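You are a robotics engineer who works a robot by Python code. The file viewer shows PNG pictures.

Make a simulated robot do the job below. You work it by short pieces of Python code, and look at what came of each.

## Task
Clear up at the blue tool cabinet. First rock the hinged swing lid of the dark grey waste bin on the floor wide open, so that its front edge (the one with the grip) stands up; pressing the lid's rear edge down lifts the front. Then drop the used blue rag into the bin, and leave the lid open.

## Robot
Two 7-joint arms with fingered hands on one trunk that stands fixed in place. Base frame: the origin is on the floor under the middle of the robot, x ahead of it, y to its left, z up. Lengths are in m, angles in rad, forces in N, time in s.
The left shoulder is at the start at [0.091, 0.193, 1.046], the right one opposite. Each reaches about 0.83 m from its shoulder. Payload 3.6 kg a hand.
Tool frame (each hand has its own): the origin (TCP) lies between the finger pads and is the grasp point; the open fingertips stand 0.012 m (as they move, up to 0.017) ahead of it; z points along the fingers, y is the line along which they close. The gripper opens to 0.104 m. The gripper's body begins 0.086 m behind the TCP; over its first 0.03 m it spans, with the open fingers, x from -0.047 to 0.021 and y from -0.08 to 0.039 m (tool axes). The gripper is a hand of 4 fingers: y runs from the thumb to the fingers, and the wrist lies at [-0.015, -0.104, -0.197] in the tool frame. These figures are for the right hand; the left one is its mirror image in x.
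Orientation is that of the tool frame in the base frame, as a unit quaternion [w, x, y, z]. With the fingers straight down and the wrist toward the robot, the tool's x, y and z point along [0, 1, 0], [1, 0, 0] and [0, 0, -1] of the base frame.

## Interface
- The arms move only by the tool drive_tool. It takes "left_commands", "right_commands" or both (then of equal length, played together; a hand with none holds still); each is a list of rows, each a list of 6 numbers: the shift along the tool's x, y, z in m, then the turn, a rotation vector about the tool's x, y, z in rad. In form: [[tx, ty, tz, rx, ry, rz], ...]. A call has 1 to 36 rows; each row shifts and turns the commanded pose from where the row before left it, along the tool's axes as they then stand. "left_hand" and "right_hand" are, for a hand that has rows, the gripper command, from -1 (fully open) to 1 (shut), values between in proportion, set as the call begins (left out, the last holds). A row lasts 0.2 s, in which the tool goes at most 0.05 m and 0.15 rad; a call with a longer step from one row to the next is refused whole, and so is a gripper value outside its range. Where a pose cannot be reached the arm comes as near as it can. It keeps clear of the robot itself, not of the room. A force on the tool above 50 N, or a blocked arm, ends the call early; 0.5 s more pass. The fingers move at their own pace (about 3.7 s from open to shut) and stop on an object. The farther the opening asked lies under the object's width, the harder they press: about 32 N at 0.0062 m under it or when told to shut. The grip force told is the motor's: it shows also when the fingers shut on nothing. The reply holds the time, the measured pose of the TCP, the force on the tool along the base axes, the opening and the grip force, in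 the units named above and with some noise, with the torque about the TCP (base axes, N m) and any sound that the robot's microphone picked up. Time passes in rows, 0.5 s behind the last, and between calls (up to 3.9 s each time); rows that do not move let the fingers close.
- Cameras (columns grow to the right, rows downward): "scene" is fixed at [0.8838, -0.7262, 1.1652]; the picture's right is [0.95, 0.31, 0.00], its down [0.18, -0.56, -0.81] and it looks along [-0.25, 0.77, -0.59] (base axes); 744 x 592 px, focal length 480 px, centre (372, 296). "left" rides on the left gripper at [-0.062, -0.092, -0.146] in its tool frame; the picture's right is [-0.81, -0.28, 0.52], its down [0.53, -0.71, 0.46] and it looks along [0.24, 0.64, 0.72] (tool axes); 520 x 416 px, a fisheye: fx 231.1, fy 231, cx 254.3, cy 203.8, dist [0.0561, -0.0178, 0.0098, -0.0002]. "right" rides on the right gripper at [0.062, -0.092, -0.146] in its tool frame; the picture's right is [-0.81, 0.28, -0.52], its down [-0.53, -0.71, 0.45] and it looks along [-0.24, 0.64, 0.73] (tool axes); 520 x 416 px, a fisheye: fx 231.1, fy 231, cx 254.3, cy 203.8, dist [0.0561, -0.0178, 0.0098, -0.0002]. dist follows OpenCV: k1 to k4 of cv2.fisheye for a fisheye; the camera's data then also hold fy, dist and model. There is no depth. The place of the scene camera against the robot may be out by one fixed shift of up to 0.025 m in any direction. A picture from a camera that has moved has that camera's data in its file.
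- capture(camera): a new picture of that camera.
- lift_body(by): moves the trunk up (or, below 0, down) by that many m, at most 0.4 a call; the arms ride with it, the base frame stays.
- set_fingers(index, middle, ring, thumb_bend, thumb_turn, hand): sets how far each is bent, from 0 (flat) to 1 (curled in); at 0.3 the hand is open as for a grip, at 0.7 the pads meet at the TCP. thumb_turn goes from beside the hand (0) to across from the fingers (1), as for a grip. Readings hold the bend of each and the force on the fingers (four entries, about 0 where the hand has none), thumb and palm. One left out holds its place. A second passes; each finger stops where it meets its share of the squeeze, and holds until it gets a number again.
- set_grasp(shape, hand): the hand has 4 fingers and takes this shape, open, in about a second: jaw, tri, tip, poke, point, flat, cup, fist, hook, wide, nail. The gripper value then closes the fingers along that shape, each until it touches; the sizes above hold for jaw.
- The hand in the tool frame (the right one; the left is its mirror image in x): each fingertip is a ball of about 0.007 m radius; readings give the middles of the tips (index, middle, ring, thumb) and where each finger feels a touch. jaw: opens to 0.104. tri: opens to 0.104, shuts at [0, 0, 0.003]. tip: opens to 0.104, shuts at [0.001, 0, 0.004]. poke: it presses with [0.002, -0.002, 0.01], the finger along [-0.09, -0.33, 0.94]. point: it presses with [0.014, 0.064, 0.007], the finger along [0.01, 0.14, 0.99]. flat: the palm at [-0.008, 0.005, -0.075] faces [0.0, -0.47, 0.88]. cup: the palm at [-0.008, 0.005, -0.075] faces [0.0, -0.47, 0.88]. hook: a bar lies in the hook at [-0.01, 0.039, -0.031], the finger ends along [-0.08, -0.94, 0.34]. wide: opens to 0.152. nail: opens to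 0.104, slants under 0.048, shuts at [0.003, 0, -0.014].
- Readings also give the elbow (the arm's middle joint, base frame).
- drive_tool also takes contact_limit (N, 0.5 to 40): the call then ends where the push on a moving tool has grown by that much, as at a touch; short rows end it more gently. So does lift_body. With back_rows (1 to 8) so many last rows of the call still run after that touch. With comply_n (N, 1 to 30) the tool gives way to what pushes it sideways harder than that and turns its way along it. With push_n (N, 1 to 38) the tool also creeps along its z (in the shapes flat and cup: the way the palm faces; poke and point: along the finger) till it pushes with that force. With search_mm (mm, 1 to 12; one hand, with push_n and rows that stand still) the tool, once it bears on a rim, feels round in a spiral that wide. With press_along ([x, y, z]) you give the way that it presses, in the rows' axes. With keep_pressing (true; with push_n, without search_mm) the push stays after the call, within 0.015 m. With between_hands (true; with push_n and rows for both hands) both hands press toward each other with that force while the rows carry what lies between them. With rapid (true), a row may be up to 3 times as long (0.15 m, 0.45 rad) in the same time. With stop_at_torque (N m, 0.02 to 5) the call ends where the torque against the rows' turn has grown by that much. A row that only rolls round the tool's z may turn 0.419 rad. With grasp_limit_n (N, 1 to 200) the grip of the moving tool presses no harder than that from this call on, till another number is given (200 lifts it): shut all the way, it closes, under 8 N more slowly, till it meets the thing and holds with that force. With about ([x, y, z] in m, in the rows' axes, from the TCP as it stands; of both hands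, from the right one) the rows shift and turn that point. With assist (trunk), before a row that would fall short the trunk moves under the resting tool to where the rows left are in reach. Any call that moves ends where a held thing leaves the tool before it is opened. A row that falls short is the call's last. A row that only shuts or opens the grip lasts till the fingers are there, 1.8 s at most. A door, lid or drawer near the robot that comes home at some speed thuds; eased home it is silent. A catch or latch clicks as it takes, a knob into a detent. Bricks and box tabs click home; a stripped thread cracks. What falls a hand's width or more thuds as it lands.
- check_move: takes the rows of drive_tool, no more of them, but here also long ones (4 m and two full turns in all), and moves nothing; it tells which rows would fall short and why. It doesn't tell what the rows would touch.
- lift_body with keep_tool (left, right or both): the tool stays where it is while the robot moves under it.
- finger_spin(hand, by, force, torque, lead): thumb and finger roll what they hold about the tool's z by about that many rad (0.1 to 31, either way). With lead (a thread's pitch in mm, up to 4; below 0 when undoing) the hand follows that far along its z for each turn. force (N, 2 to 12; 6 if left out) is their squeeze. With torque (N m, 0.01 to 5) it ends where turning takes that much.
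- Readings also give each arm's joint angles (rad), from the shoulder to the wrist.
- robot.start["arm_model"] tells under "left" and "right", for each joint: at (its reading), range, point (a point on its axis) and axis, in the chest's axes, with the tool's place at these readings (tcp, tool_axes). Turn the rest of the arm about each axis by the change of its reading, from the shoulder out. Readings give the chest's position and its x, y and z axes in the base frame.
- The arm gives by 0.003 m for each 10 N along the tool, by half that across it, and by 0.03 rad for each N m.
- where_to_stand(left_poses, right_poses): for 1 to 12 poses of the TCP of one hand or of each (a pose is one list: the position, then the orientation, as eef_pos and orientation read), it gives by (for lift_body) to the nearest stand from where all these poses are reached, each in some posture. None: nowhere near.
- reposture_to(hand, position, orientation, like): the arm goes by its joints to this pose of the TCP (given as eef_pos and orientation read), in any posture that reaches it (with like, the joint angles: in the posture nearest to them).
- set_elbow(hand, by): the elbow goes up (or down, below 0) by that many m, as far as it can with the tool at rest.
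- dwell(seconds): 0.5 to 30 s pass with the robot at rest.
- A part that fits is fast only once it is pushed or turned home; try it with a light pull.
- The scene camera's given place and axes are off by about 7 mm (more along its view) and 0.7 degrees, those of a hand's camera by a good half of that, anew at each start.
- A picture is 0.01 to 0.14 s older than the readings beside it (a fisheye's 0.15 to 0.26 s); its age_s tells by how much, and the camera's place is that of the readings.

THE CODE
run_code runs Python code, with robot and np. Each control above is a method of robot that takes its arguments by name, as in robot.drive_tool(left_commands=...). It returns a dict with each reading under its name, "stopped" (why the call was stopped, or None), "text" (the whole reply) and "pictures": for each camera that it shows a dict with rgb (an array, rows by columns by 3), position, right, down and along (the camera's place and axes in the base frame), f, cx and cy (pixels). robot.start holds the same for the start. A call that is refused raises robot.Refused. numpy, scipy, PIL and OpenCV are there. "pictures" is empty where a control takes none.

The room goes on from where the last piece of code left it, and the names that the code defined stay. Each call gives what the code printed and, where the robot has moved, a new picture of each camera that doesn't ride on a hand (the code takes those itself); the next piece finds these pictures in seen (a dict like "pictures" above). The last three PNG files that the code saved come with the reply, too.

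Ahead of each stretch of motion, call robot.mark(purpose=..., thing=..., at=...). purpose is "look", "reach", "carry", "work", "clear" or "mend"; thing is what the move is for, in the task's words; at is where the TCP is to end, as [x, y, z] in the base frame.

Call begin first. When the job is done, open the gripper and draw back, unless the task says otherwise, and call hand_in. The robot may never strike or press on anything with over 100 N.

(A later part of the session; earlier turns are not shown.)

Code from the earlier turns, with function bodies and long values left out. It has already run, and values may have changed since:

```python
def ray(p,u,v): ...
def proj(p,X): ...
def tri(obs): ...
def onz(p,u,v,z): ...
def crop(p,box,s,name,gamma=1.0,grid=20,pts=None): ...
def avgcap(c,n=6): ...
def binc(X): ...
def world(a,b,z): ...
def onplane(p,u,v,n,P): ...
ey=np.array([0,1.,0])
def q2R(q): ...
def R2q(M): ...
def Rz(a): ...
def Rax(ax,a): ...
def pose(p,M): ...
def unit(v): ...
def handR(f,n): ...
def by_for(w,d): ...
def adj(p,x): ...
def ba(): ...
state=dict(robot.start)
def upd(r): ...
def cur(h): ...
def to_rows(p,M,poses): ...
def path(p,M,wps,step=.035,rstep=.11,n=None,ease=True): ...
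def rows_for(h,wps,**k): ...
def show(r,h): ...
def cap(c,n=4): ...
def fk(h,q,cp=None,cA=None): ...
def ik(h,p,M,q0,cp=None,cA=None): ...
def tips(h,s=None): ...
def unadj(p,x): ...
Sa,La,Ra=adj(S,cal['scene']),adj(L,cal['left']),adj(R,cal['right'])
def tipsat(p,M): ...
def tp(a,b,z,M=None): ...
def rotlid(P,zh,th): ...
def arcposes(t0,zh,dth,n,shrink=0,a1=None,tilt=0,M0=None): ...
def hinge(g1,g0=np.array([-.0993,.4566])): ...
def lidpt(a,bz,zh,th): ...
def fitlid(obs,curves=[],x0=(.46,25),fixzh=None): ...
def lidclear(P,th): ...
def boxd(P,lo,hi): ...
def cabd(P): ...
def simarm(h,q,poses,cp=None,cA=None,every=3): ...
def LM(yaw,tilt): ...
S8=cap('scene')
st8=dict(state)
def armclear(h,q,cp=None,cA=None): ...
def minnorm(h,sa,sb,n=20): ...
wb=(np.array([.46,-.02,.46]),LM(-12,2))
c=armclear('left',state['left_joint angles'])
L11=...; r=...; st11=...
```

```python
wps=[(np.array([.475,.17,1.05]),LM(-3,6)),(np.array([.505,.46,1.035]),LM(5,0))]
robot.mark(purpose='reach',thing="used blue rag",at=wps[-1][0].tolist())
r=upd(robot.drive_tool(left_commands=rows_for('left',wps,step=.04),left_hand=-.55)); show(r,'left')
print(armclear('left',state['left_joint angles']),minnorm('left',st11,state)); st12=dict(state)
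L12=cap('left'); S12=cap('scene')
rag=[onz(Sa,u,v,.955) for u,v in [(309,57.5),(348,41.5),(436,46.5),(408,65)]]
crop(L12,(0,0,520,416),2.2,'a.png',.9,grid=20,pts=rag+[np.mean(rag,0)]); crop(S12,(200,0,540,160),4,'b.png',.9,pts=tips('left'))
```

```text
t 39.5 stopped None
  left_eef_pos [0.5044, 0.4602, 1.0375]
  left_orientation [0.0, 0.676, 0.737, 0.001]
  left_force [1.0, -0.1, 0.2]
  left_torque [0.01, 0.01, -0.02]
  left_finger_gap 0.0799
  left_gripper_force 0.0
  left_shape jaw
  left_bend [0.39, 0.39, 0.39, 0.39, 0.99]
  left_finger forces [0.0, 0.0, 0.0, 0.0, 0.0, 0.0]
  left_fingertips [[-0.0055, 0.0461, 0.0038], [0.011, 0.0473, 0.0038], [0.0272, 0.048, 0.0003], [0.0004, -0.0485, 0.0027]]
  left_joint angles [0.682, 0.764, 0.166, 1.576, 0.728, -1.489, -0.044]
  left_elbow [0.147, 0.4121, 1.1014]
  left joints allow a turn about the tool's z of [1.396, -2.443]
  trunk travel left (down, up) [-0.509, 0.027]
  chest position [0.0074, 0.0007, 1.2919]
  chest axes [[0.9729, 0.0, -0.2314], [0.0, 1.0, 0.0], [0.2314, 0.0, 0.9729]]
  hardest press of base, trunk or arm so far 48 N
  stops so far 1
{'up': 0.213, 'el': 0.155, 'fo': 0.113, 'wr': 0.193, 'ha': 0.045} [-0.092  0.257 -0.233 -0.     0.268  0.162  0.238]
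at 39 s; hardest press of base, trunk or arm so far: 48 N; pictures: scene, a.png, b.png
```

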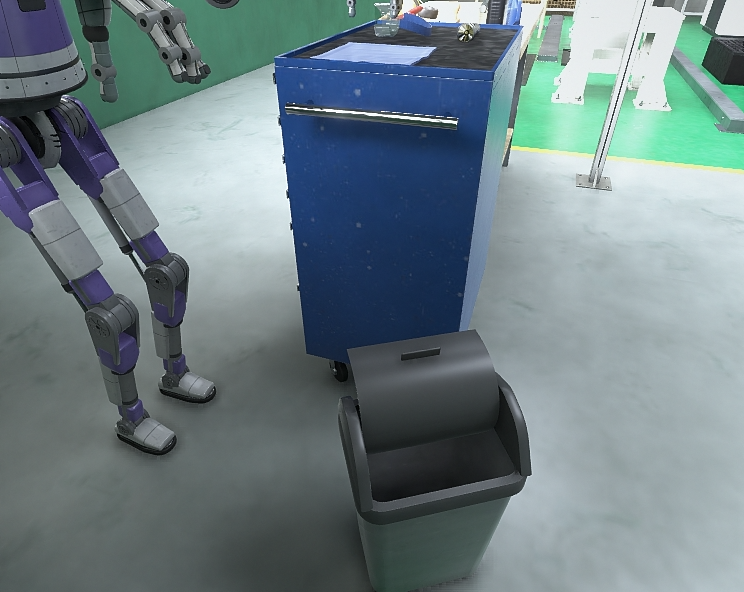

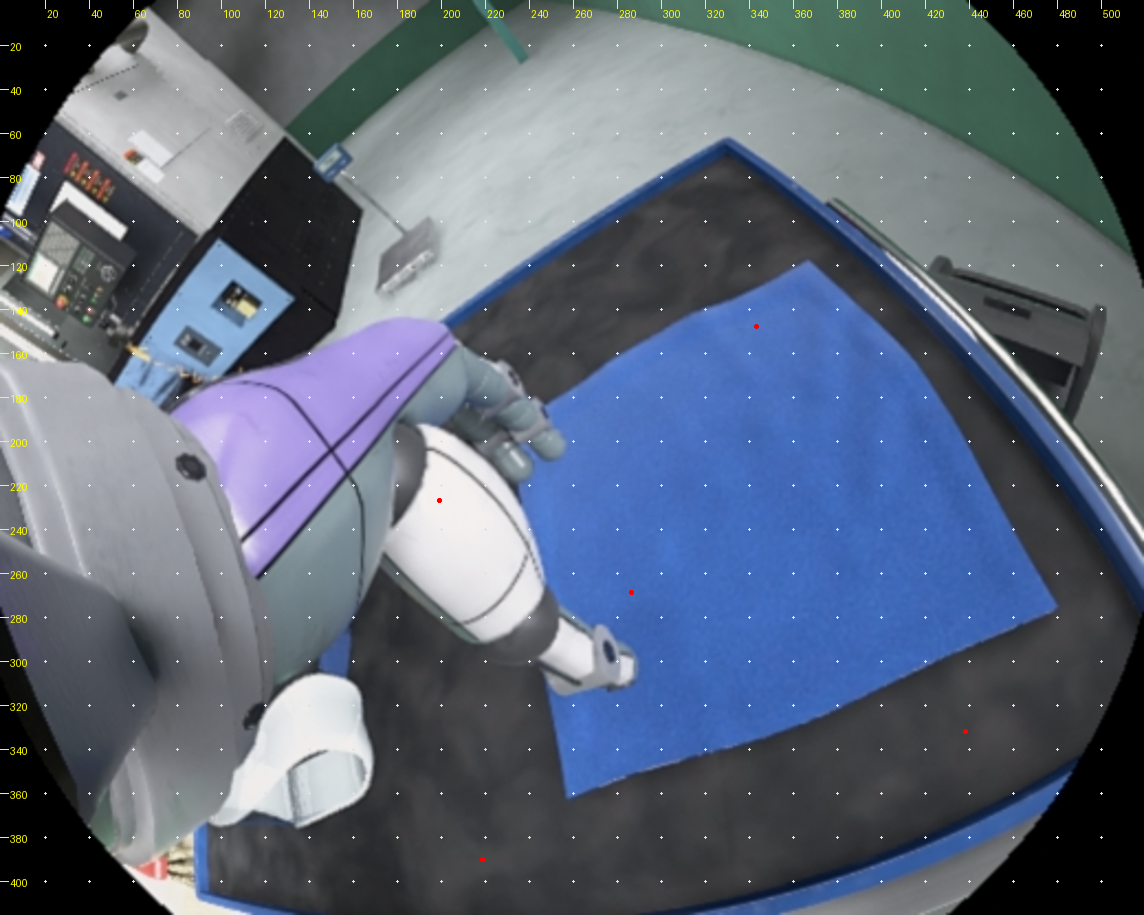

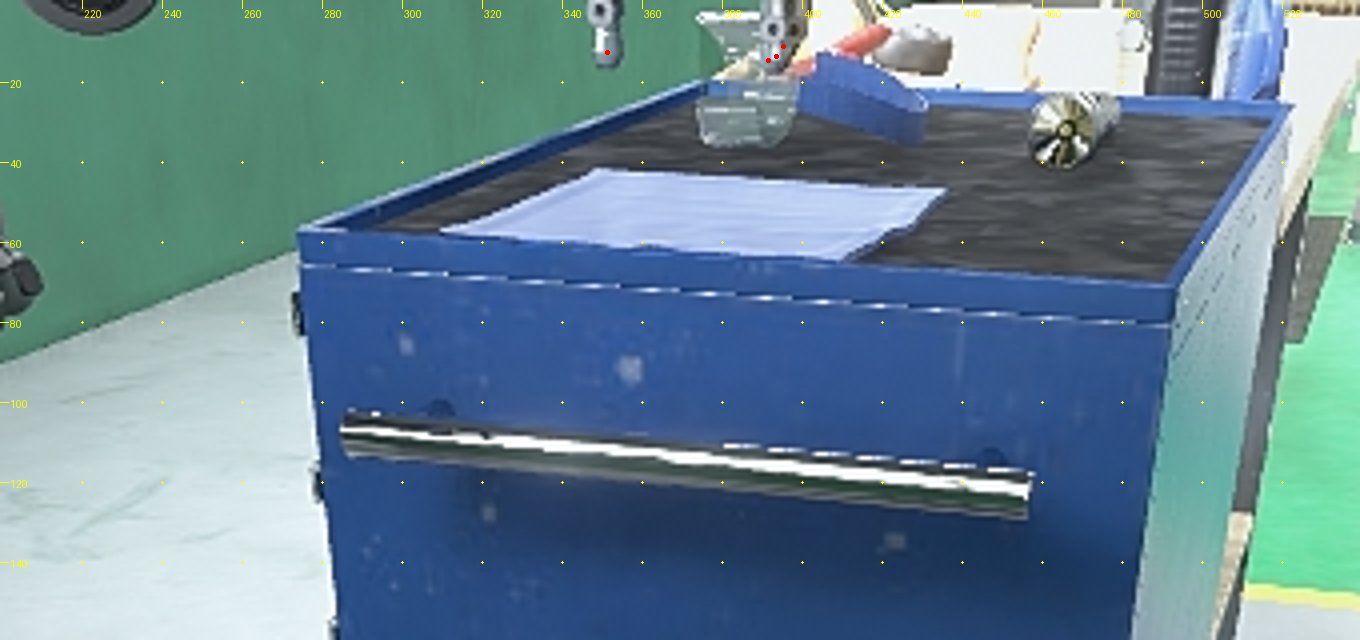

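```python
c1=tri([(S12,309,57.5),(L12,480,275)]); c2=tri([(S12,348,41.5),(L12,257,362)]); print(c1,c2)
zr=(c1[0][2]+c2[0][2])/2
c3=onz(L12,367,117,zr); print(c3)
ragc=(c2[0]+c3)/2; print(ragc, np.linalg.norm(c1[0]-c2[0]),np.linalg.norm(c1[0]-c3), np.degrees(np.arctan2(*(c3-c1[0])[[1,0]])))
print(tri([(S12,493.5,71.5),(L12,330.5,61.5)]))
print('glasses',onz(L12,168,350,.96),onz(L12,160,310,.96))
```

```text
(array([0.4157, 0.3005, 0.965 ]), [array([0., 0.]), array([0.1, 0.1])]) (array([0.4206, 0.5228, 0.9652]), [array([0.1, 0. ]), array([0.2, 0.2])])
[0.6409 0.2936 0.9651]
[0.5307 0.4082 0.9652] 0.22235095618962875 0.22526693216263538 -1.7459004346219824
(array([0.8086, 0.2602, 0.97  ]), [array([ 0.1, -0.2]), array([0.2, 0.2])])
glasses [0.456  0.6659 0.96  ] [0.5191 0.6792 0.96  ]
at 39 s; hardest press of base, trunk or arm so far: 48 N; pictures: none, as the robot has not moved
```

```python
wps=[(np.array([.527,.415,1.005]),LM(0,0)),(np.array([.531,.406,.982]),LM(-1,0))]
robot.mark(purpose='reach',thing="used blue rag",at=[.531,.406,.974])
r=upd(robot.drive_tool(left_commands=rows_for('left',wps,step=.02))); show(r,'left')
if r['stopped'] is None:
    r=upd(robot.drive_tool(left_commands=[[0]*6]*6,push_n=5)); show(r,'left')
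print(armclear('left',state['left_joint angles']))
L13=cap('left'); S13=cap('scene')
crop(L13,(0,0,520,416),2.2,'a.png',.9,grid=40); crop(S13,(260,0,480,100),6,'b.png',.9,pts=tips('left'))
```

```text
t 41.4 stopped None
  left_eef_pos [0.5331, 0.4062, 0.9827]
  left_orientation [-0.001, 0.71, 0.704, 0.001]
  left_force [-1.3, -0.4, 0.7]
  left_torque [0.0, 0.03, 0.01]
  left_finger_gap 0.0799
  left_gripper_force 0.0
  left_shape jaw
  left_bend [0.39, 0.39, 0.39, 0.39, 0.99]
  left_finger forces [0.1, 0.0, 0.0, 0.0, 0.1, 0.0]
  left_fingertips [[-0.0055, 0.0461, 0.0038], [0.011, 0.0473, 0.0038], [0.0272, 0.048, 0.0003], [0.0004, -0.0485, 0.0027]]
  left_joint angles [0.686, 0.658, 0.045, 1.52, 0.674, -1.367, -0.08]
  left_elbow [0.1596, 0.3835, 1.0789]
  left joints allow a turn about the tool's z of [1.222, -2.443]
  trunk travel left (down, up) [-0.509, 0.027]
  chest position [0.0074, 0.0007, 1.2919]
  chest axes [[0.9729, 0.0, -0.2313], [0.0, 1.0, 0.0], [0.2313, 0.0, 0.9729]]
  hardest press of base, trunk or arm so far 48 N
  stops so far 1
t 42.7 stopped None
  left_eef_pos [0.5328, 0.4063, 0.9736]
  left_orientation [0.0, 0.711, 0.703, 0.004]
  left_force [-0.7, -0.4, 3.1]
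  left_mean force [-0.01, -0.22, 0.72]
  left_torque [0.0, -0.08, 0.0]
  left_finger_gap 0.0798
  left_gripper_force 0.1
  left_shape jaw
  left_bend [0.39, 0.39, 0.39, 0.39, 0.99]
  left_finger forces [0.0, 0.0, 0.1, 0.0, 0.0, 0.1]
  left_fingertips [[-0.0055, 0.0461, 0.0038], [0.011, 0.0473, 0.0038], [0.0272, 0.048, 0.0003], [0.0004, -0.0485, 0.0027]]
  left_joint angles [0.672, 0.651, 0.047, 1.51, 0.668, -1.339, -0.087]
  left_elbow [0.1568, 0.3834, 1.077]
  left joints allow a turn about the tool's z of [1.222, -2.269]
  trunk travel left (down, up) [-0.509, 0.027]
  chest position [0.0069, 0.0005, 1.292]
  chest axes [[0.973, 0.0, -0.2307], [0.0, 1.0, 0.0002], [0.2307, -0.0002, 0.973]]
  hardest press of base, trunk or arm so far 48 N
  stops so far 1
{'up': 0.196, 'el': 0.135, 'fo': 0.067, 'wr': 0.129, 'ha': -0.017}
at 43 s; hardest press of base, trunk or arm so far: 48 N; pictures: scene, a.png, b.png
```

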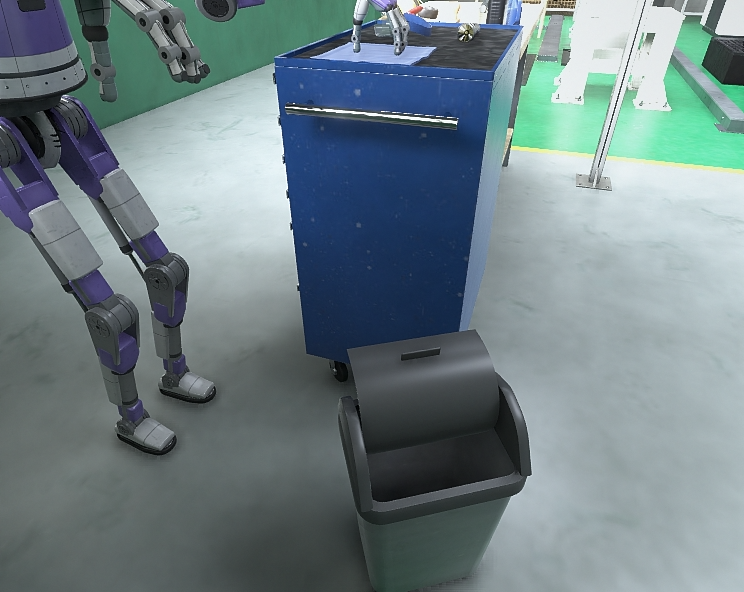

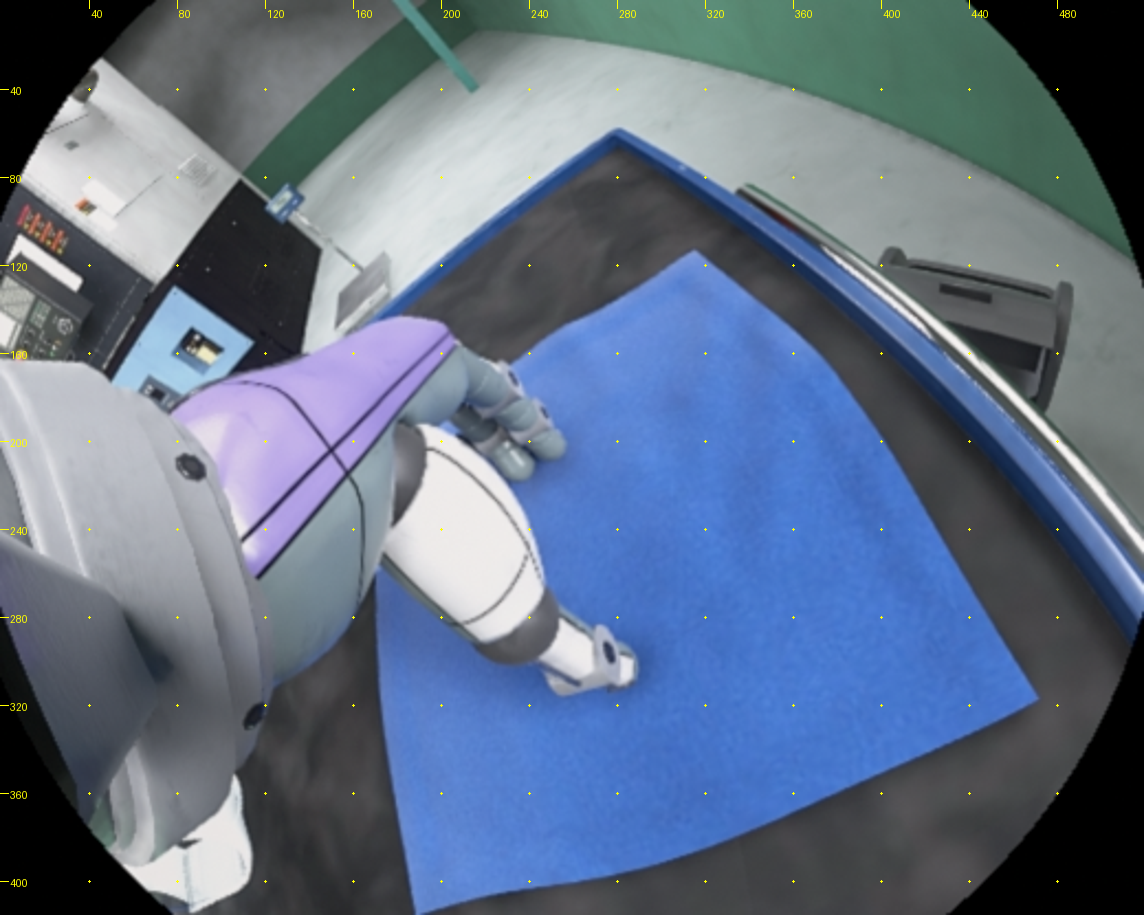

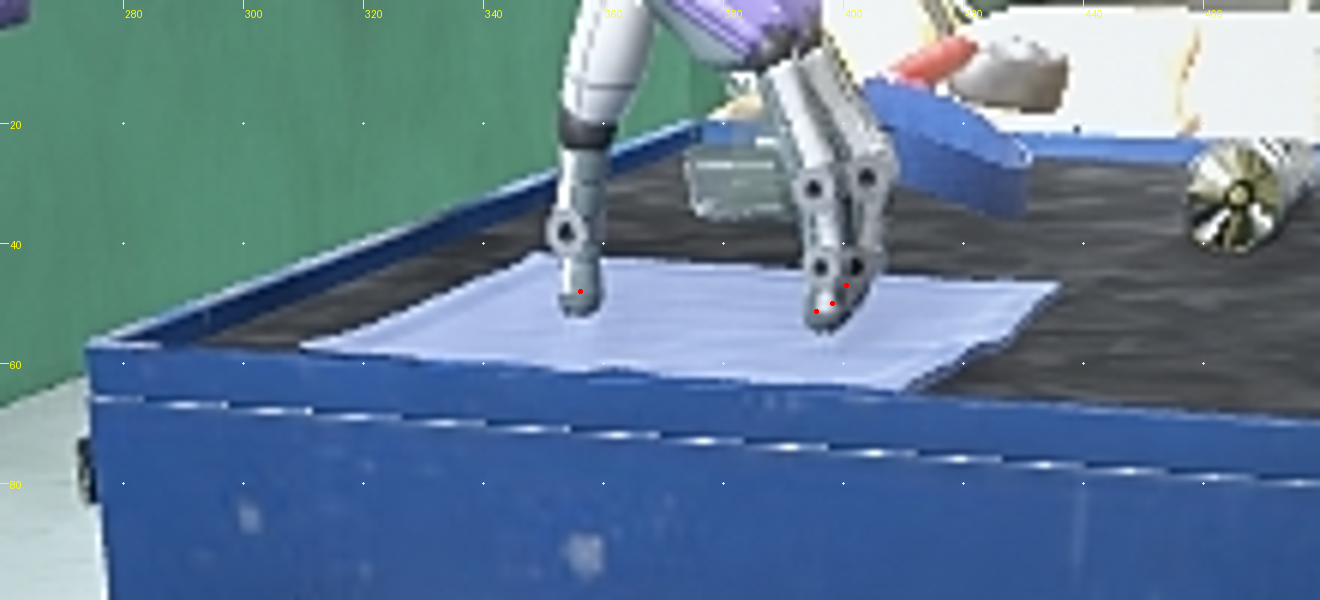

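```python
robot.mark(purpose='reach',thing="used blue rag",at=[.533,.406,.973])
r=upd(robot.drive_tool(left_commands=[[0]*6]*3,push_n=6)); print(r['left_eef_pos'],r['left_force'],r['left_torque'])
r=upd(robot.drive_tool(left_commands=[[0]*6]*8,push_n=6,left_hand=1)); show(r,'left')
L14=cap('left'); S14=cap('scene')
crop(L14,(0,0,520,416),2.2,'a.png',.9,grid=40); crop(S14,(260,0,480,100),6,'b.png',.9,pts=tips('left'))
```

```text
[0.5332, 0.4063, 0.9731] [-1.7, 0.2, 5.6] [0.02, -0.03, 0.01]
t 48.9 stopped None
  left_eef_pos [0.534, 0.4061, 0.9748]
  left_orientation [0.0, 0.711, 0.704, 0.004]
  left_force [0.1, 0.3, 5.2]
  left_mean force [-0.28, 0.33, 5.87]
  left_torque [0.0, 0.0, 0.0]
  left_finger_gap 0.0001
  left_gripper_force 31.8
  left_shape jaw
  left_bend [0.7, 0.71, 0.72, 0.66, 1.0]
  left_finger forces [0.0, 0.0, 0.0, 0.1, 0.0, 0.0]
  left_fingertips [[-0.0057, 0.0033, 0.0032], [0.0106, 0.0046, 0.0049], [0.0284, 0.0, -0.0007], [0.0003, -0.0139, 0.0031]]
  left_joint angles [0.674, 0.651, 0.045, 1.51, 0.668, -1.339, -0.087]
  left_elbow [0.1577, 0.3838, 1.0772]
  left joints allow a turn about the tool's z of [1.222, -2.269]
  trunk travel left (down, up) [-0.509, 0.027]
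  chest position [0.0059, 0.0003, 1.2909]
  chest axes [[0.973, 0.0001, -0.2309], [0.0, 1.0, 0.0003], [0.2309, -0.0002, 0.973]]
  hardest press of base, trunk or arm so far 48 N
  stops so far 1
at 49 s; hardest press of base, trunk or arm so far: 48 N; pictures: scene, a.png, b.png
```

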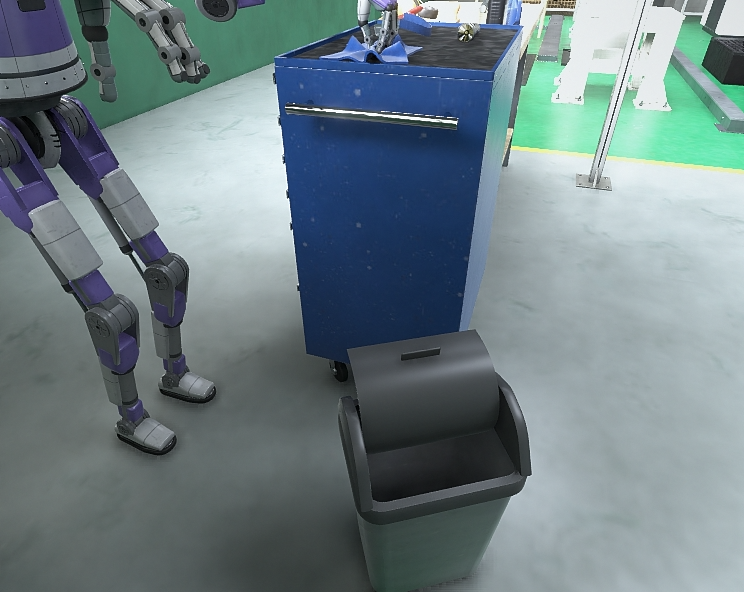

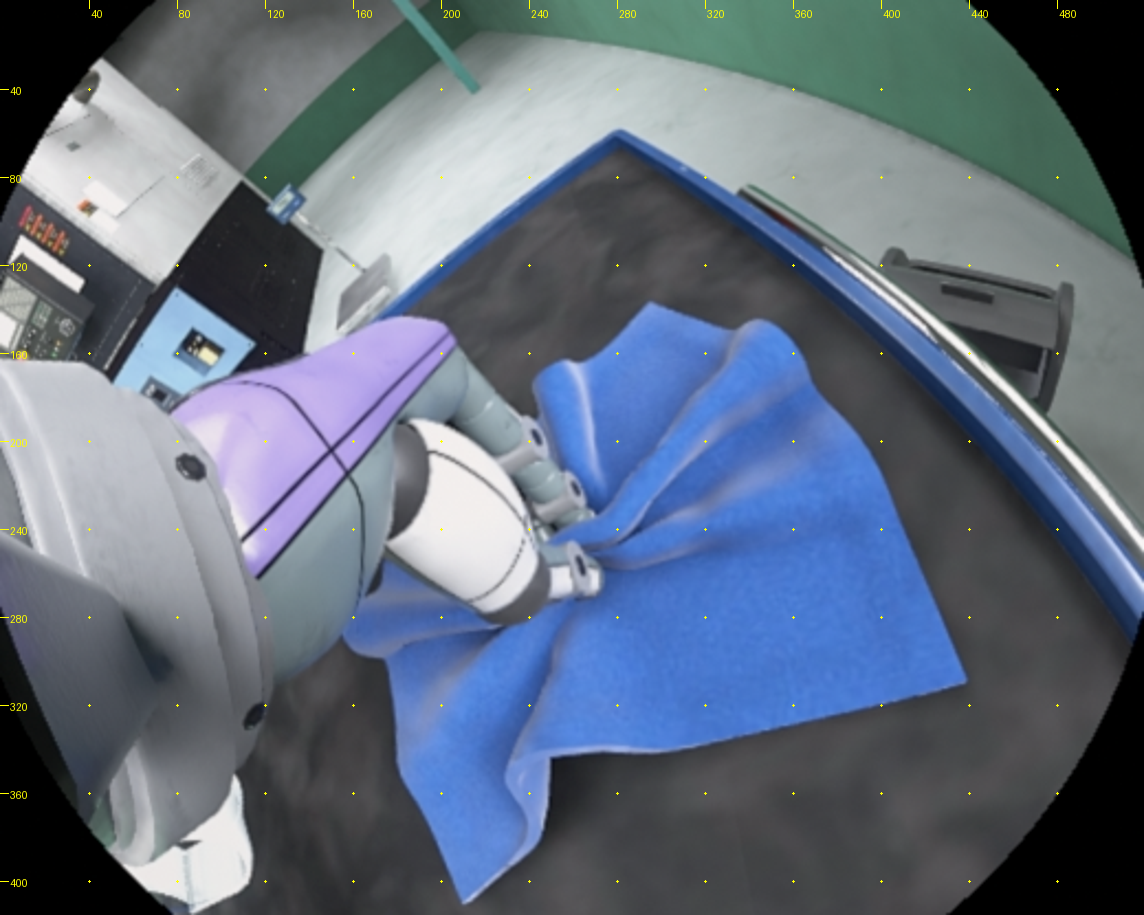

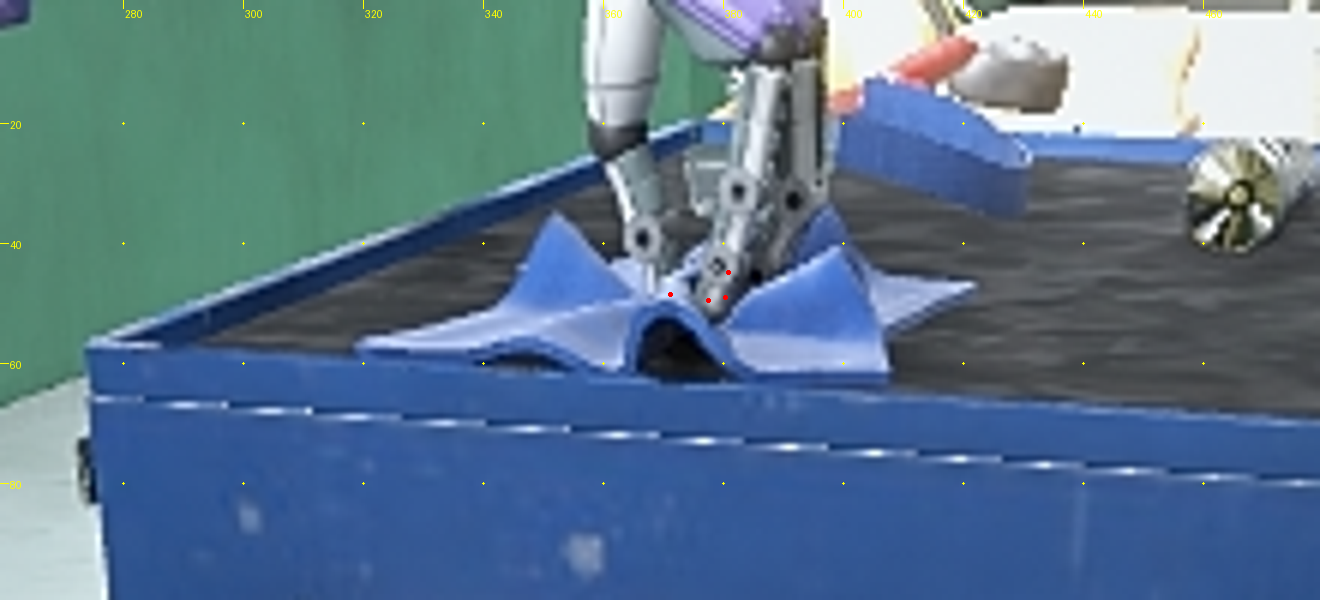

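```python
wps=[(np.array([.534,.404,1.04]),LM(-1,2)),(np.array([.545,.375,1.14]),LM(-3,14))]
simarm('left',np.array(state['left_joint angles']),path(*cur('left'),wps),every=3)
rows=rows_for('left',wps,step=.018); print(robot.check_move(left_commands=rows)['text'])
robot.mark(purpose='carry',thing="used blue rag",at=wps[-1][0].tolist())
r=upd(robot.drive_tool(left_commands=rows)); show(r,'left'); st15=dict(state)
L15=cap('left'); S15=cap('scene')
crop(L15,(0,0,520,416),2.2,'a.png',.9,grid=20); crop(S15,(260,0,480,100),6,'b.png',.9)
```

```text
0 [0.534 0.406 0.987] [ 0.69  0.66  0.05  1.53  0.67 -1.37 -0.08] 0.0 [0.16 0.39 1.08] {'up': 0.196, 'el': 0.134, 'fo': 0.073, 'wr': 0.141, 'ha': -0.005}
3 [0.536 0.399 1.075] [ 0.77  0.7   0.09  1.67  0.73 -1.49 -0.03] 0.0 [0.17 0.4  1.1 ] {'up': 0.198, 'el': 0.135, 'fo': 0.107, 'wr': 0.218, 'ha': 0.085}
6 [0.545 0.375 1.14 ] [ 0.84  0.69  0.1   1.77  0.74 -1.51  0.02] 0.0 [0.19 0.39 1.11] {'up': 0.194, 'el': 0.129, 'fo': 0.12, 'wr': 0.264, 'ha': 0.141}
every row is in reach
left fingertips at the last pose, as now bent (base frame): [[0.548, 0.37, 1.133], [0.55, 0.386, 1.132], [0.546, 0.404, 1.136], [0.531, 0.377, 1.13]]
t 51.7 stopped None
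  left_eef_pos [0.5438, 0.3772, 1.1357]
  left_orientation [0.087, 0.722, 0.682, 0.078]
  left_force [0.3, -0.4, -0.2]
  left_torque [0.02, 0.0, 0.0]
  left_finger_gap 0.0001
  left_gripper_force 32.1
  left_shape jaw
  left_bend [0.69, 0.7, 0.72, 0.67, 1.0]
  left_finger forces [0.0, 0.0, 0.1, 0.1, 0.0, 0.0]
  left_fingertips [[-0.0055, 0.0039, 0.0052], [0.0118, 0.0035, 0.0062], [0.0284, 0.0, -0.0007], [0.0011, -0.0129, 0.0027]]
  left_joint angles [0.833, 0.707, 0.099, 1.766, 0.754, -1.501, 0.019]
  left_elbow [0.1825, 0.3969, 1.1063]
  left joints allow a turn about the tool's z of [1.92, -3.142]
  trunk travel left (down, up) [-0.509, 0.027]
  chest position [0.0061, 0.0004, 1.2926]
  chest axes [[0.9729, 0.0, -0.2314], [0.0, 1.0, 0.0], [0.2314, 0.0, 0.9729]]
  hardest press of base, trunk or arm so far 48 N
  stops so far 1
at 53 s; hardest press of base, trunk or arm so far: 48 N; pictures: scene, a.png, b.png
```

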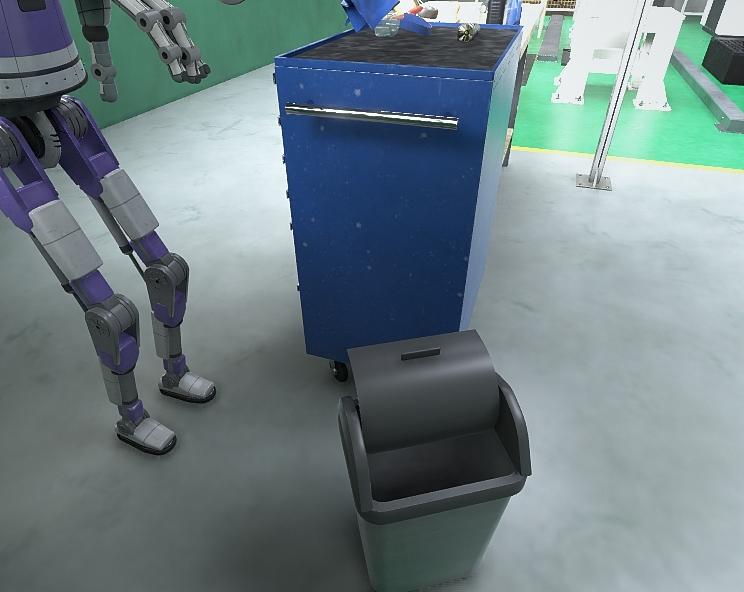

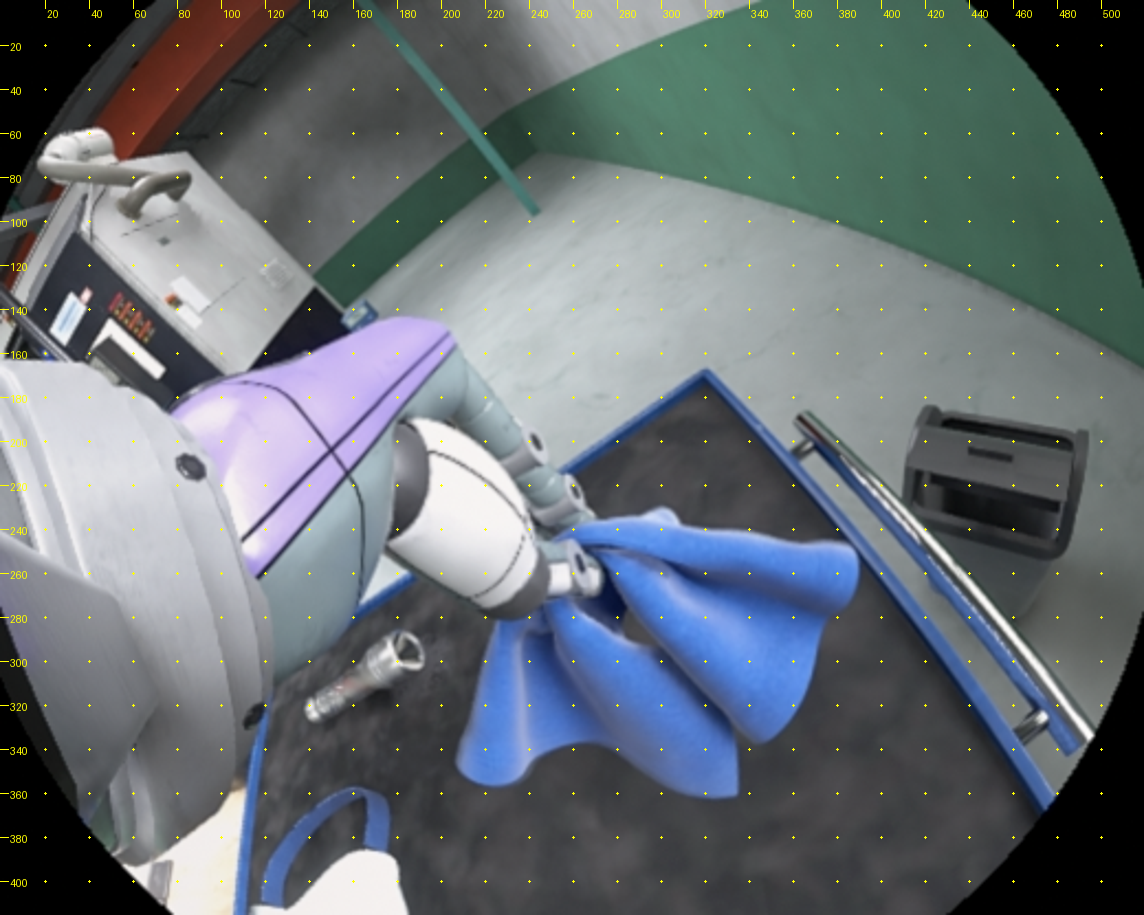

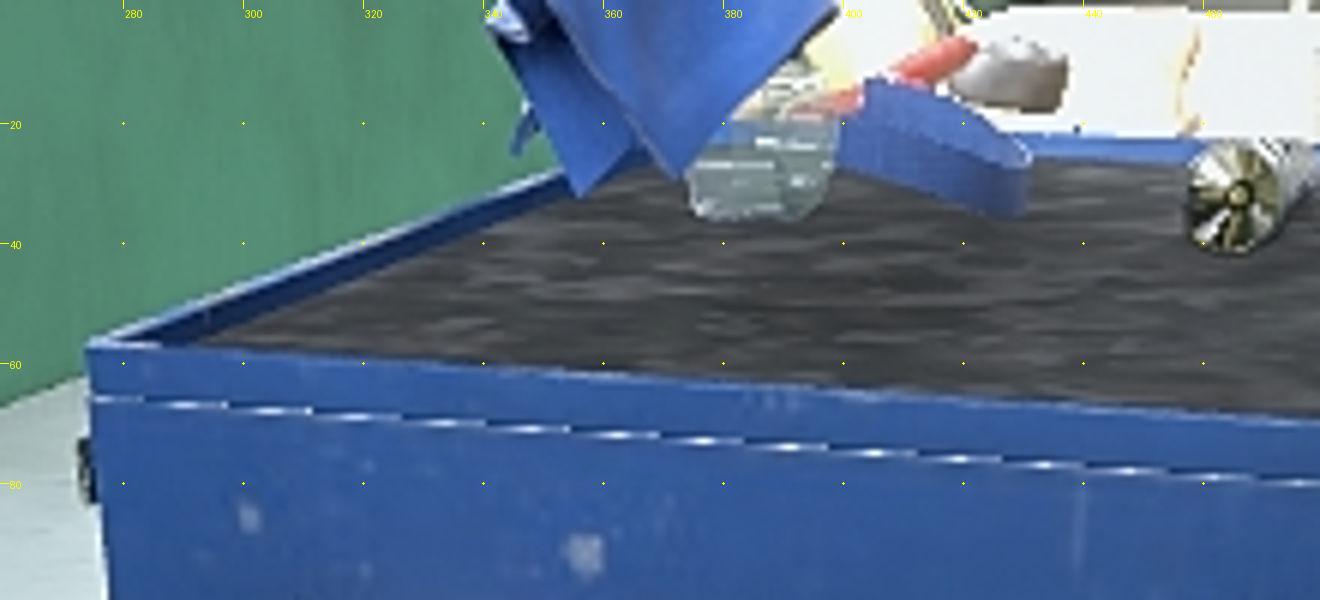

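```python
print('knee',onplane(S8,215.5,310,ey,[0,.05,0]),onplane(S8,222,300,ey,[0,.1,0]))
print('bar ends',tri([(S15,285.5,108),(L11,170,404)]),tri([(S15,457,123),(L15,364,189)]))
def chest(z): return np.array([np.interp(z,[.785,.794,1.0575,1.292],[.15,.1474,.0742,.007]),0,z]),Rax([0,1,0],np.interp(z,[.785,.794,1.044,1.0575,1.292],[48,47.7,36.3,35.5,13.4]))
def simlift(q,w,z0,z1,keep):
    for z in np.linspace(z0,z1,11)[1:]:
        cp,cA=chest(z); p=w[0]+[0,0,0 if keep else z-z0]
        q,e=ik('left',p,w[1],q,cp,cA)
        if round(abs(z-z0)/abs(z1-z0)*10)%2==0: print('  z',round(z,2),np.round(q,2),round(e,3),np.round(fk('left',q,cp,cA)[2][3],2),armclear('left',q,cp,cA))
    return q,(p,w[1])
w1=(np.array([.60,-.13,.97]),LM(-35,28))
wps=[(np.array([.58,.12,1.12]),LM(-18,22)),w1]
print(robot.check_move(left_commands=rows_for('left',wps))['text'])
q=simarm('left',np.array(state['left_joint angles']),path(*cur('left'),wps),every=3)
q,w=simlift(q,w1,1.292,1.04,False)
q_,w_=simlift(q,w,1.04,.79,True)
w2=(np.array([.70,-.18,.72]),LM(-40,30))
q=simarm('left',q,path(*w,[w2]),*chest(1.04))
q,w=simlift(q,w2,1.04,.79,True)
q=simarm('left',q,path(*w,[(world(-.035,.05,.68),LM(-45,30)),(world(-.035,.05,.53),LM(-45,35))]),*chest(.79),every=2)
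```

```text
knee [0.2285 0.05   0.4216] [0.2137 0.1    0.414 ]
bar ends (array([0.4018, 0.2027, 0.8866]), [array([ 0.7, -1. ]), array([2. , 0.5])]) (array([0.7599, 0.2075, 0.887 ]), [array([ 0.7, -0.5]), array([0.6, 0.5])])
every row is in reach
left fingertips at the last pose, as now bent (base frame): [[0.603, -0.139, 0.968], [0.614, -0.125, 0.967], [0.618, -0.108, 0.971], [0.594, -0.124, 0.962]]
0 [0.546 0.365 1.136] [ 0.84  0.69  0.08  1.78  0.74 -1.5   0.03] 0.0 [0.18 0.39 1.11] {'up': 0.194, 'el': 0.13, 'fo': 0.119, 'wr': 0.26, 'ha': 0.137}
3 [0.561 0.27  1.133] [ 0.86  0.56 -0.06  1.88  0.64 -1.48  0.11] 0.0 [0.2  0.36 1.09] {'up': 0.173, 'el': 0.103, 'fo': 0.093, 'wr': 0.249, 'ha': 0.131}
6 [0.575 0.169 1.125] [ 0.89  0.41 -0.22  1.91  0.51 -1.42  0.16] 0.0 [0.22 0.31 1.08] {'up': 0.154, 'el': 0.079, 'fo': 0.068, 'wr': 0.234, 'ha': 0.134}
9 [0.585 0.074 1.11 ] [ 0.9   0.26 -0.37  1.86  0.4  -1.32  0.18] 0.0 [0.24 0.26 1.07] {'up': 0.142, 'el': 0.064, 'fo': 0.051, 'wr': 0.229, 'ha': 0.177}
12 [ 0.593 -0.016  1.065] [ 0.87  0.12 -0.5   1.7   0.31 -1.11  0.15] 0.0 [0.23 0.22 1.05] {'up': 0.143, 'el': 0.066, 'fo': 0.053, 'wr': 0.22, 'ha': 0.21}
15 [ 0.599 -0.101  0.997] [ 0.85 -0.01 -0.61  1.42  0.26 -0.82  0.1 ] 0.0 [0.23 0.17 1.05] {'up': 0.155, 'el': 0.086, 'fo': 0.076, 'wr': 0.22, 'ha': 0.252}
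17 [ 0.6  -0.13  0.97] [ 0.86 -0.06 -0.64  1.29  0.26 -0.69  0.07] 0.0 [0.23 0.16 1.05] {'up': 0.161, 'el': 0.095, 'fo': 0.087, 'wr': 0.214, 'ha': 0.257}
  z 1.24 [ 0.89 -0.06 -0.63  1.37  0.22 -0.73  0.08] 0.0 [0.23 0.16 0.99] {'up': 0.13, 'el': 0.076, 'fo': 0.065, 'wr': 0.182, 'ha': 0.233}
  z 1.19 [ 0.93 -0.06 -0.62  1.44  0.2  -0.77  0.08] 0.0 [0.23 0.16 0.93] {'up': 0.115, 'el': 0.073, 'fo': 0.04, 'wr': 0.157, 'ha': 0.216}
  z 1.14 [ 0.97 -0.07 -0.61  1.51  0.17 -0.8   0.07] 0.0 [0.23 0.16 0.87] {'up': 0.108, 'el': 0.072, 'fo': 0.036, 'wr': 0.141, 'ha': 0.209}
  z 1.09 [ 1.01 -0.07 -0.61  1.57  0.14 -0.83  0.07] 0.0 [0.24 0.15 0.81] {'up': 0.106, 'el': 0.071, 'fo': 0.045, 'wr': 0.137, 'ha': 0.209}
  z 1.04 [ 1.04 -0.07 -0.6   1.63  0.12 -0.86  0.06] 0.0 [0.24 0.15 0.75] {'up': 0.103, 'el': 0.07, 'fo': 0.068, 'wr': 0.138, 'ha': 0.214}
  z 0.99 [ 1.1  -0.1  -0.59  1.77  0.11 -1.03  0.08] 0.0 [0.26 0.15 0.71] {'up': 0.094, 'el': 0.062, 'fo': 0.073, 'wr': 0.138, 'ha': 0.214}
  z 0.94 [ 1.19 -0.14 -0.58  1.88  0.1  -1.21  0.09] 0.0 [0.28 0.13 0.66] {'up': 0.083, 'el': 0.057, 'fo': 0.075, 'wr': 0.138, 'ha': 0.214}
  z 0.89 [ 1.3  -0.19 -0.57  1.96  0.09 -1.38  0.1 ] 0.0 [0.31 0.12 0.63] {'up': 0.077, 'el': 0.059, 'fo': 0.085, 'wr': 0.138, 'ha': 0.214}
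  z 0.84 [ 1.43 -0.25 -0.54  2.01  0.09 -1.54  0.11] 0.0 [0.35 0.1  0.6 ] {'up': 0.078, 'el': 0.071, 'fo': 0.104, 'wr': 0.138, 'ha': 0.214}
  z 0.79 [ 1.59 -0.32 -0.51  2.04  0.09 -1.69  0.12] 0.0 [0.38 0.08 0.58] {'up': 0.076, 'el': 0.091, 'fo': 0.124, 'wr': 0.138, 'ha': 0.214}
0 [ 0.609 -0.134  0.718] [ 1.06 -0.08 -0.6   1.58  0.14 -0.84  0.05] 0.0 [0.25 0.15 0.76] {'up': 0.1, 'el': 0.067, 'fo': 0.067, 'wr': 0.141, 'ha': 0.218}
3 [ 0.674 -0.167  0.719] [ 1.3  -0.15 -0.62  1.17  0.32 -0.64 -0.05] 0.0 [0.3  0.13 0.8 ] {'up': 0.07, 'el': 0.039, 'fo': 0.05, 'wr': 0.164, 'ha': 0.244}
5 [ 0.7  -0.18  0.72] [ 1.42 -0.19 -0.63  0.95  0.44 -0.53 -0.13] 0.0 [0.33 0.12 0.83] {'up': 0.057, 'el': 0.021, 'fo': 0.039, 'wr': 0.173, 'ha': 0.255}
  z 0.99 [ 1.44 -0.18 -0.6   1.16  0.36 -0.72 -0.05] 0.0 [0.34 0.12 0.78] {'up': 0.056, 'el': 0.041, 'fo': 0.066, 'wr': 0.173, 'ha': 0.255}
  z 0.94 [ 1.5  -0.19 -0.58  1.31  0.32 -0.88  0.  ] 0.0 [0.35 0.12 0.73] {'up': 0.064, 'el': 0.053, 'fo': 0.077, 'wr': 0.173, 'ha': 0.255}
  z 0.89 [ 1.59 -0.2  -0.56  1.42  0.3  -1.03  0.04] 0.0 [0.38 0.11 0.69] {'up': 0.062, 'el': 0.058, 'fo': 0.084, 'wr': 0.173, 'ha': 0.255}
  z 0.84 [ 1.69 -0.23 -0.54  1.49  0.3  -1.17  0.08] 0.0 [0.4  0.11 0.66] {'up': 0.06, 'el': 0.065, 'fo': 0.093, 'wr': 0.173, 'ha': 0.255}
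  z 0.79 [ 1.82 -0.26 -0.51  1.53  0.3  -1.3   0.11] 0.0 [0.42 0.1  0.63] {'up': 0.058, 'el': 0.074, 'fo': 0.103, 'wr': 0.173, 'ha': 0.255}
0 [ 0.716 -0.183  0.719] [ 1.85 -0.27 -0.49  1.45  0.33 -1.25  0.08] 0.0 [0.43 0.1  0.64] {'up': 0.058, 'el': 0.075, 'fo': 0.103, 'wr': 0.175, 'ha': 0.257}
2 [ 0.785 -0.197  0.704] [ 2.02 -0.31 -0.43  0.98  0.47 -0.98 -0.12] 0.0 [0.44 0.09 0.69] {'up': 0.062, 'el': 0.085, 'fo': 0.108, 'wr': 0.186, 'ha': 0.271}
4 [ 0.814 -0.202  0.673] [ 2.09 -0.34 -0.38  0.69  0.6  -0.8  -0.32] 0.0 [0.45 0.08 0.71] {'up': 0.066, 'el': 0.093, 'fo': 0.113, 'wr': 0.193, 'ha': 0.282}
6 [ 0.814 -0.202  0.615] [ 1.96 -0.32 -0.4   0.72  0.63 -0.68 -0.4 ] 0.0 [0.44 0.08 0.67] {'up': 0.065, 'el': 0.09, 'fo': 0.109, 'wr': 0.216, 'ha': 0.305}
8 [ 0.814 -0.202  0.546] [ 1.88 -0.33 -0.39  0.6   0.78 -0.5  -0.64] 0.0 [0.43 0.08 0.65] {'up': 0.067, 'el': 0.091, 'fo': 0.109, 'wr': 0.241, 'ha': 0.325}
9 [ 0.814 -0.202  0.53 ] [ 1.87 -0.34 -0.38  0.54  0.86 -0.46 -0.74] 0.0 [0.43 0.08 0.65] {'up': 0.069, 'el': 0.093, 'fo': 0.111, 'wr': 0.24, 'ha': 0.324}
at 53 s; hardest press of base, trunk or arm so far: 48 N; pictures: scene
```

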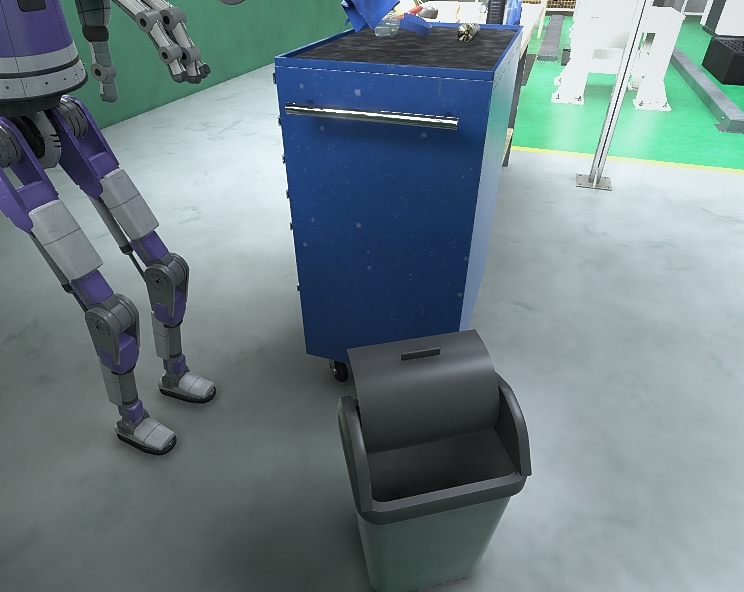

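```python
w1=(np.array([.585,-.145,.975]),LM(-33,25))
wps=[(np.array([.565,.12,1.125]),LM(-17,20)),w1]
rows=rows_for('left',wps,step=.03)
ck=robot.check_move(left_commands=rows)['text']; print(len(rows),ck)
if ck.startswith('every row'):
    robot.mark(purpose='carry',thing="used blue rag",at=w1[0].tolist())
    r=upd(robot.drive_tool(left_commands=rows)); show(r,'left'); st16=dict(state)
    print(armclear('left',state['left_joint angles']),minnorm('left',st15,state))
    q,w=simlift(np.array(state['left_joint angles']),cur('left'),1.292,1.04,False); simlift(q,w,1.04,.79,True)
    L16=cap('left'); S16=cap('scene'); R16=cap('right')
    crop(L16,(0,0,520,416),2.2,'a.png',.9,grid=20); crop(S16,(200,0,460,220),4.5,'b.png',.9,pts=tips('left')); crop(R16,(0,0,520,416),2.2,'c.png',.9,grid=20)
```

```text
21 every row is in reach
left fingertips at the last pose, as now bent (base frame): [[0.589, -0.154, 0.972], [0.599, -0.139, 0.971], [0.602, -0.122, 0.975], [0.579, -0.139, 0.967]]
t 57.9 stopped None
  left_eef_pos [0.5874, -0.1473, 0.9753]
  left_orientation [0.191, 0.857, 0.467, 0.105]
  left_force [-0.2, -0.5, -0.1]
  left_torque [0.0, 0.02, 0.03]
  left_finger_gap 0.0001
  left_gripper_force 32.4
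  left_shape jaw
  left_bend [0.68, 0.7, 0.72, 0.68, 1.0]
  left_finger forces [0.0, 0.0, 0.0, 0.0, 0.0, 0.0]
  left_fingertips [[-0.0061, 0.005, 0.0053], [0.0123, 0.0032, 0.0053], [0.0284, 0.0, -0.0007], [-0.0017, -0.0118, 0.0037]]
  left_joint angles [0.974, 0.009, -0.892, 1.316, 0.178, -0.766, 0.438]
  left_elbow [0.2504, 0.173, 1.07]
  left joints allow a turn about the tool's z of [1.396, -0.873]
  trunk travel left (down, up) [-0.509, 0.027]
  chest position [0.0061, 0.0004, 1.2925]
  chest axes [[0.9728, 0.0, -0.2316], [0.0, 1.0, 0.0], [0.2316, 0.0, 0.9728]]
  hardest press of base, trunk or arm so far 48 N
  stops so far 1
{'up': 0.151, 'el': 0.08, 'fo': 0.071, 'wr': 0.242, 'ha': 0.281} [ 0.135  0.142 -0.262 -0.     0.048  0.033  0.296]
  z 1.24 [ 1.02  0.01 -0.88  1.39  0.15 -0.81  0.44] 0.0 [0.26 0.17 1.01] {'up': 0.112, 'el': 0.048, 'fo': 0.046, 'wr': 0.212, 'ha': 0.259}
  z 1.19 [ 1.06  0.02 -0.86  1.46  0.12 -0.85  0.43] 0.0 [0.26 0.18 0.95] {'up': 0.088, 'el': 0.038, 'fo': 0.029, 'wr': 0.187, 'ha': 0.241}
  z 1.14 [ 1.1   0.02 -0.85  1.52  0.09 -0.89  0.43] 0.0 [0.26 0.18 0.89] {'up': 0.079, 'el': 0.035, 'fo': 0.018, 'wr': 0.17, 'ha': 0.233}
  z 1.09 [ 1.14  0.02 -0.84  1.58  0.07 -0.92  0.42] 0.0 [0.27 0.18 0.83] {'up': 0.075, 'el': 0.032, 'fo': 0.021, 'wr': 0.163, 'ha': 0.232}
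  z 1.04 [ 1.17  0.02 -0.83  1.64  0.04 -0.95  0.41] 0.0 [0.27 0.18 0.77] {'up': 0.071, 'el': 0.03, 'fo': 0.039, 'wr': 0.163, 'ha': 0.235}
  z 0.99 [ 1.25 -0.   -0.81  1.77  0.06 -1.12  0.4 ] 0.0 [0.29 0.17 0.73] {'up': 0.058, 'el': 0.02, 'fo': 0.036, 'wr': 0.163, 'ha': 0.235}
  z 0.94 [ 1.34 -0.04 -0.78  1.87  0.09 -1.29  0.38] 0.0 [0.32 0.16 0.69] {'up': 0.048, 'el': 0.018, 'fo': 0.044, 'wr': 0.163, 'ha': 0.235}
  z 0.89 [ 1.45 -0.09 -0.75  1.94  0.11 -1.45  0.38] 0.0 [0.35 0.14 0.65] {'up': 0.045, 'el': 0.028, 'fo': 0.061, 'wr': 0.163, 'ha': 0.235}
  z 0.84 [ 1.59 -0.16 -0.71  1.98  0.13 -1.61  0.37] 0.0 [0.38 0.12 0.63] {'up': 0.052, 'el': 0.047, 'fo': 0.081, 'wr': 0.163, 'ha': 0.235}
  z 0.79 [ 1.74 -0.23 -0.66  2.    0.16 -1.75  0.37] 0.0 [0.41 0.1  0.61] {'up': 0.057, 'el': 0.068, 'fo': 0.103, 'wr': 0.163, 'ha': 0.235}
at 59 s; hardest press of base, trunk or arm so far: 48 N; pictures: scene, a.png, b.png, c.png
```

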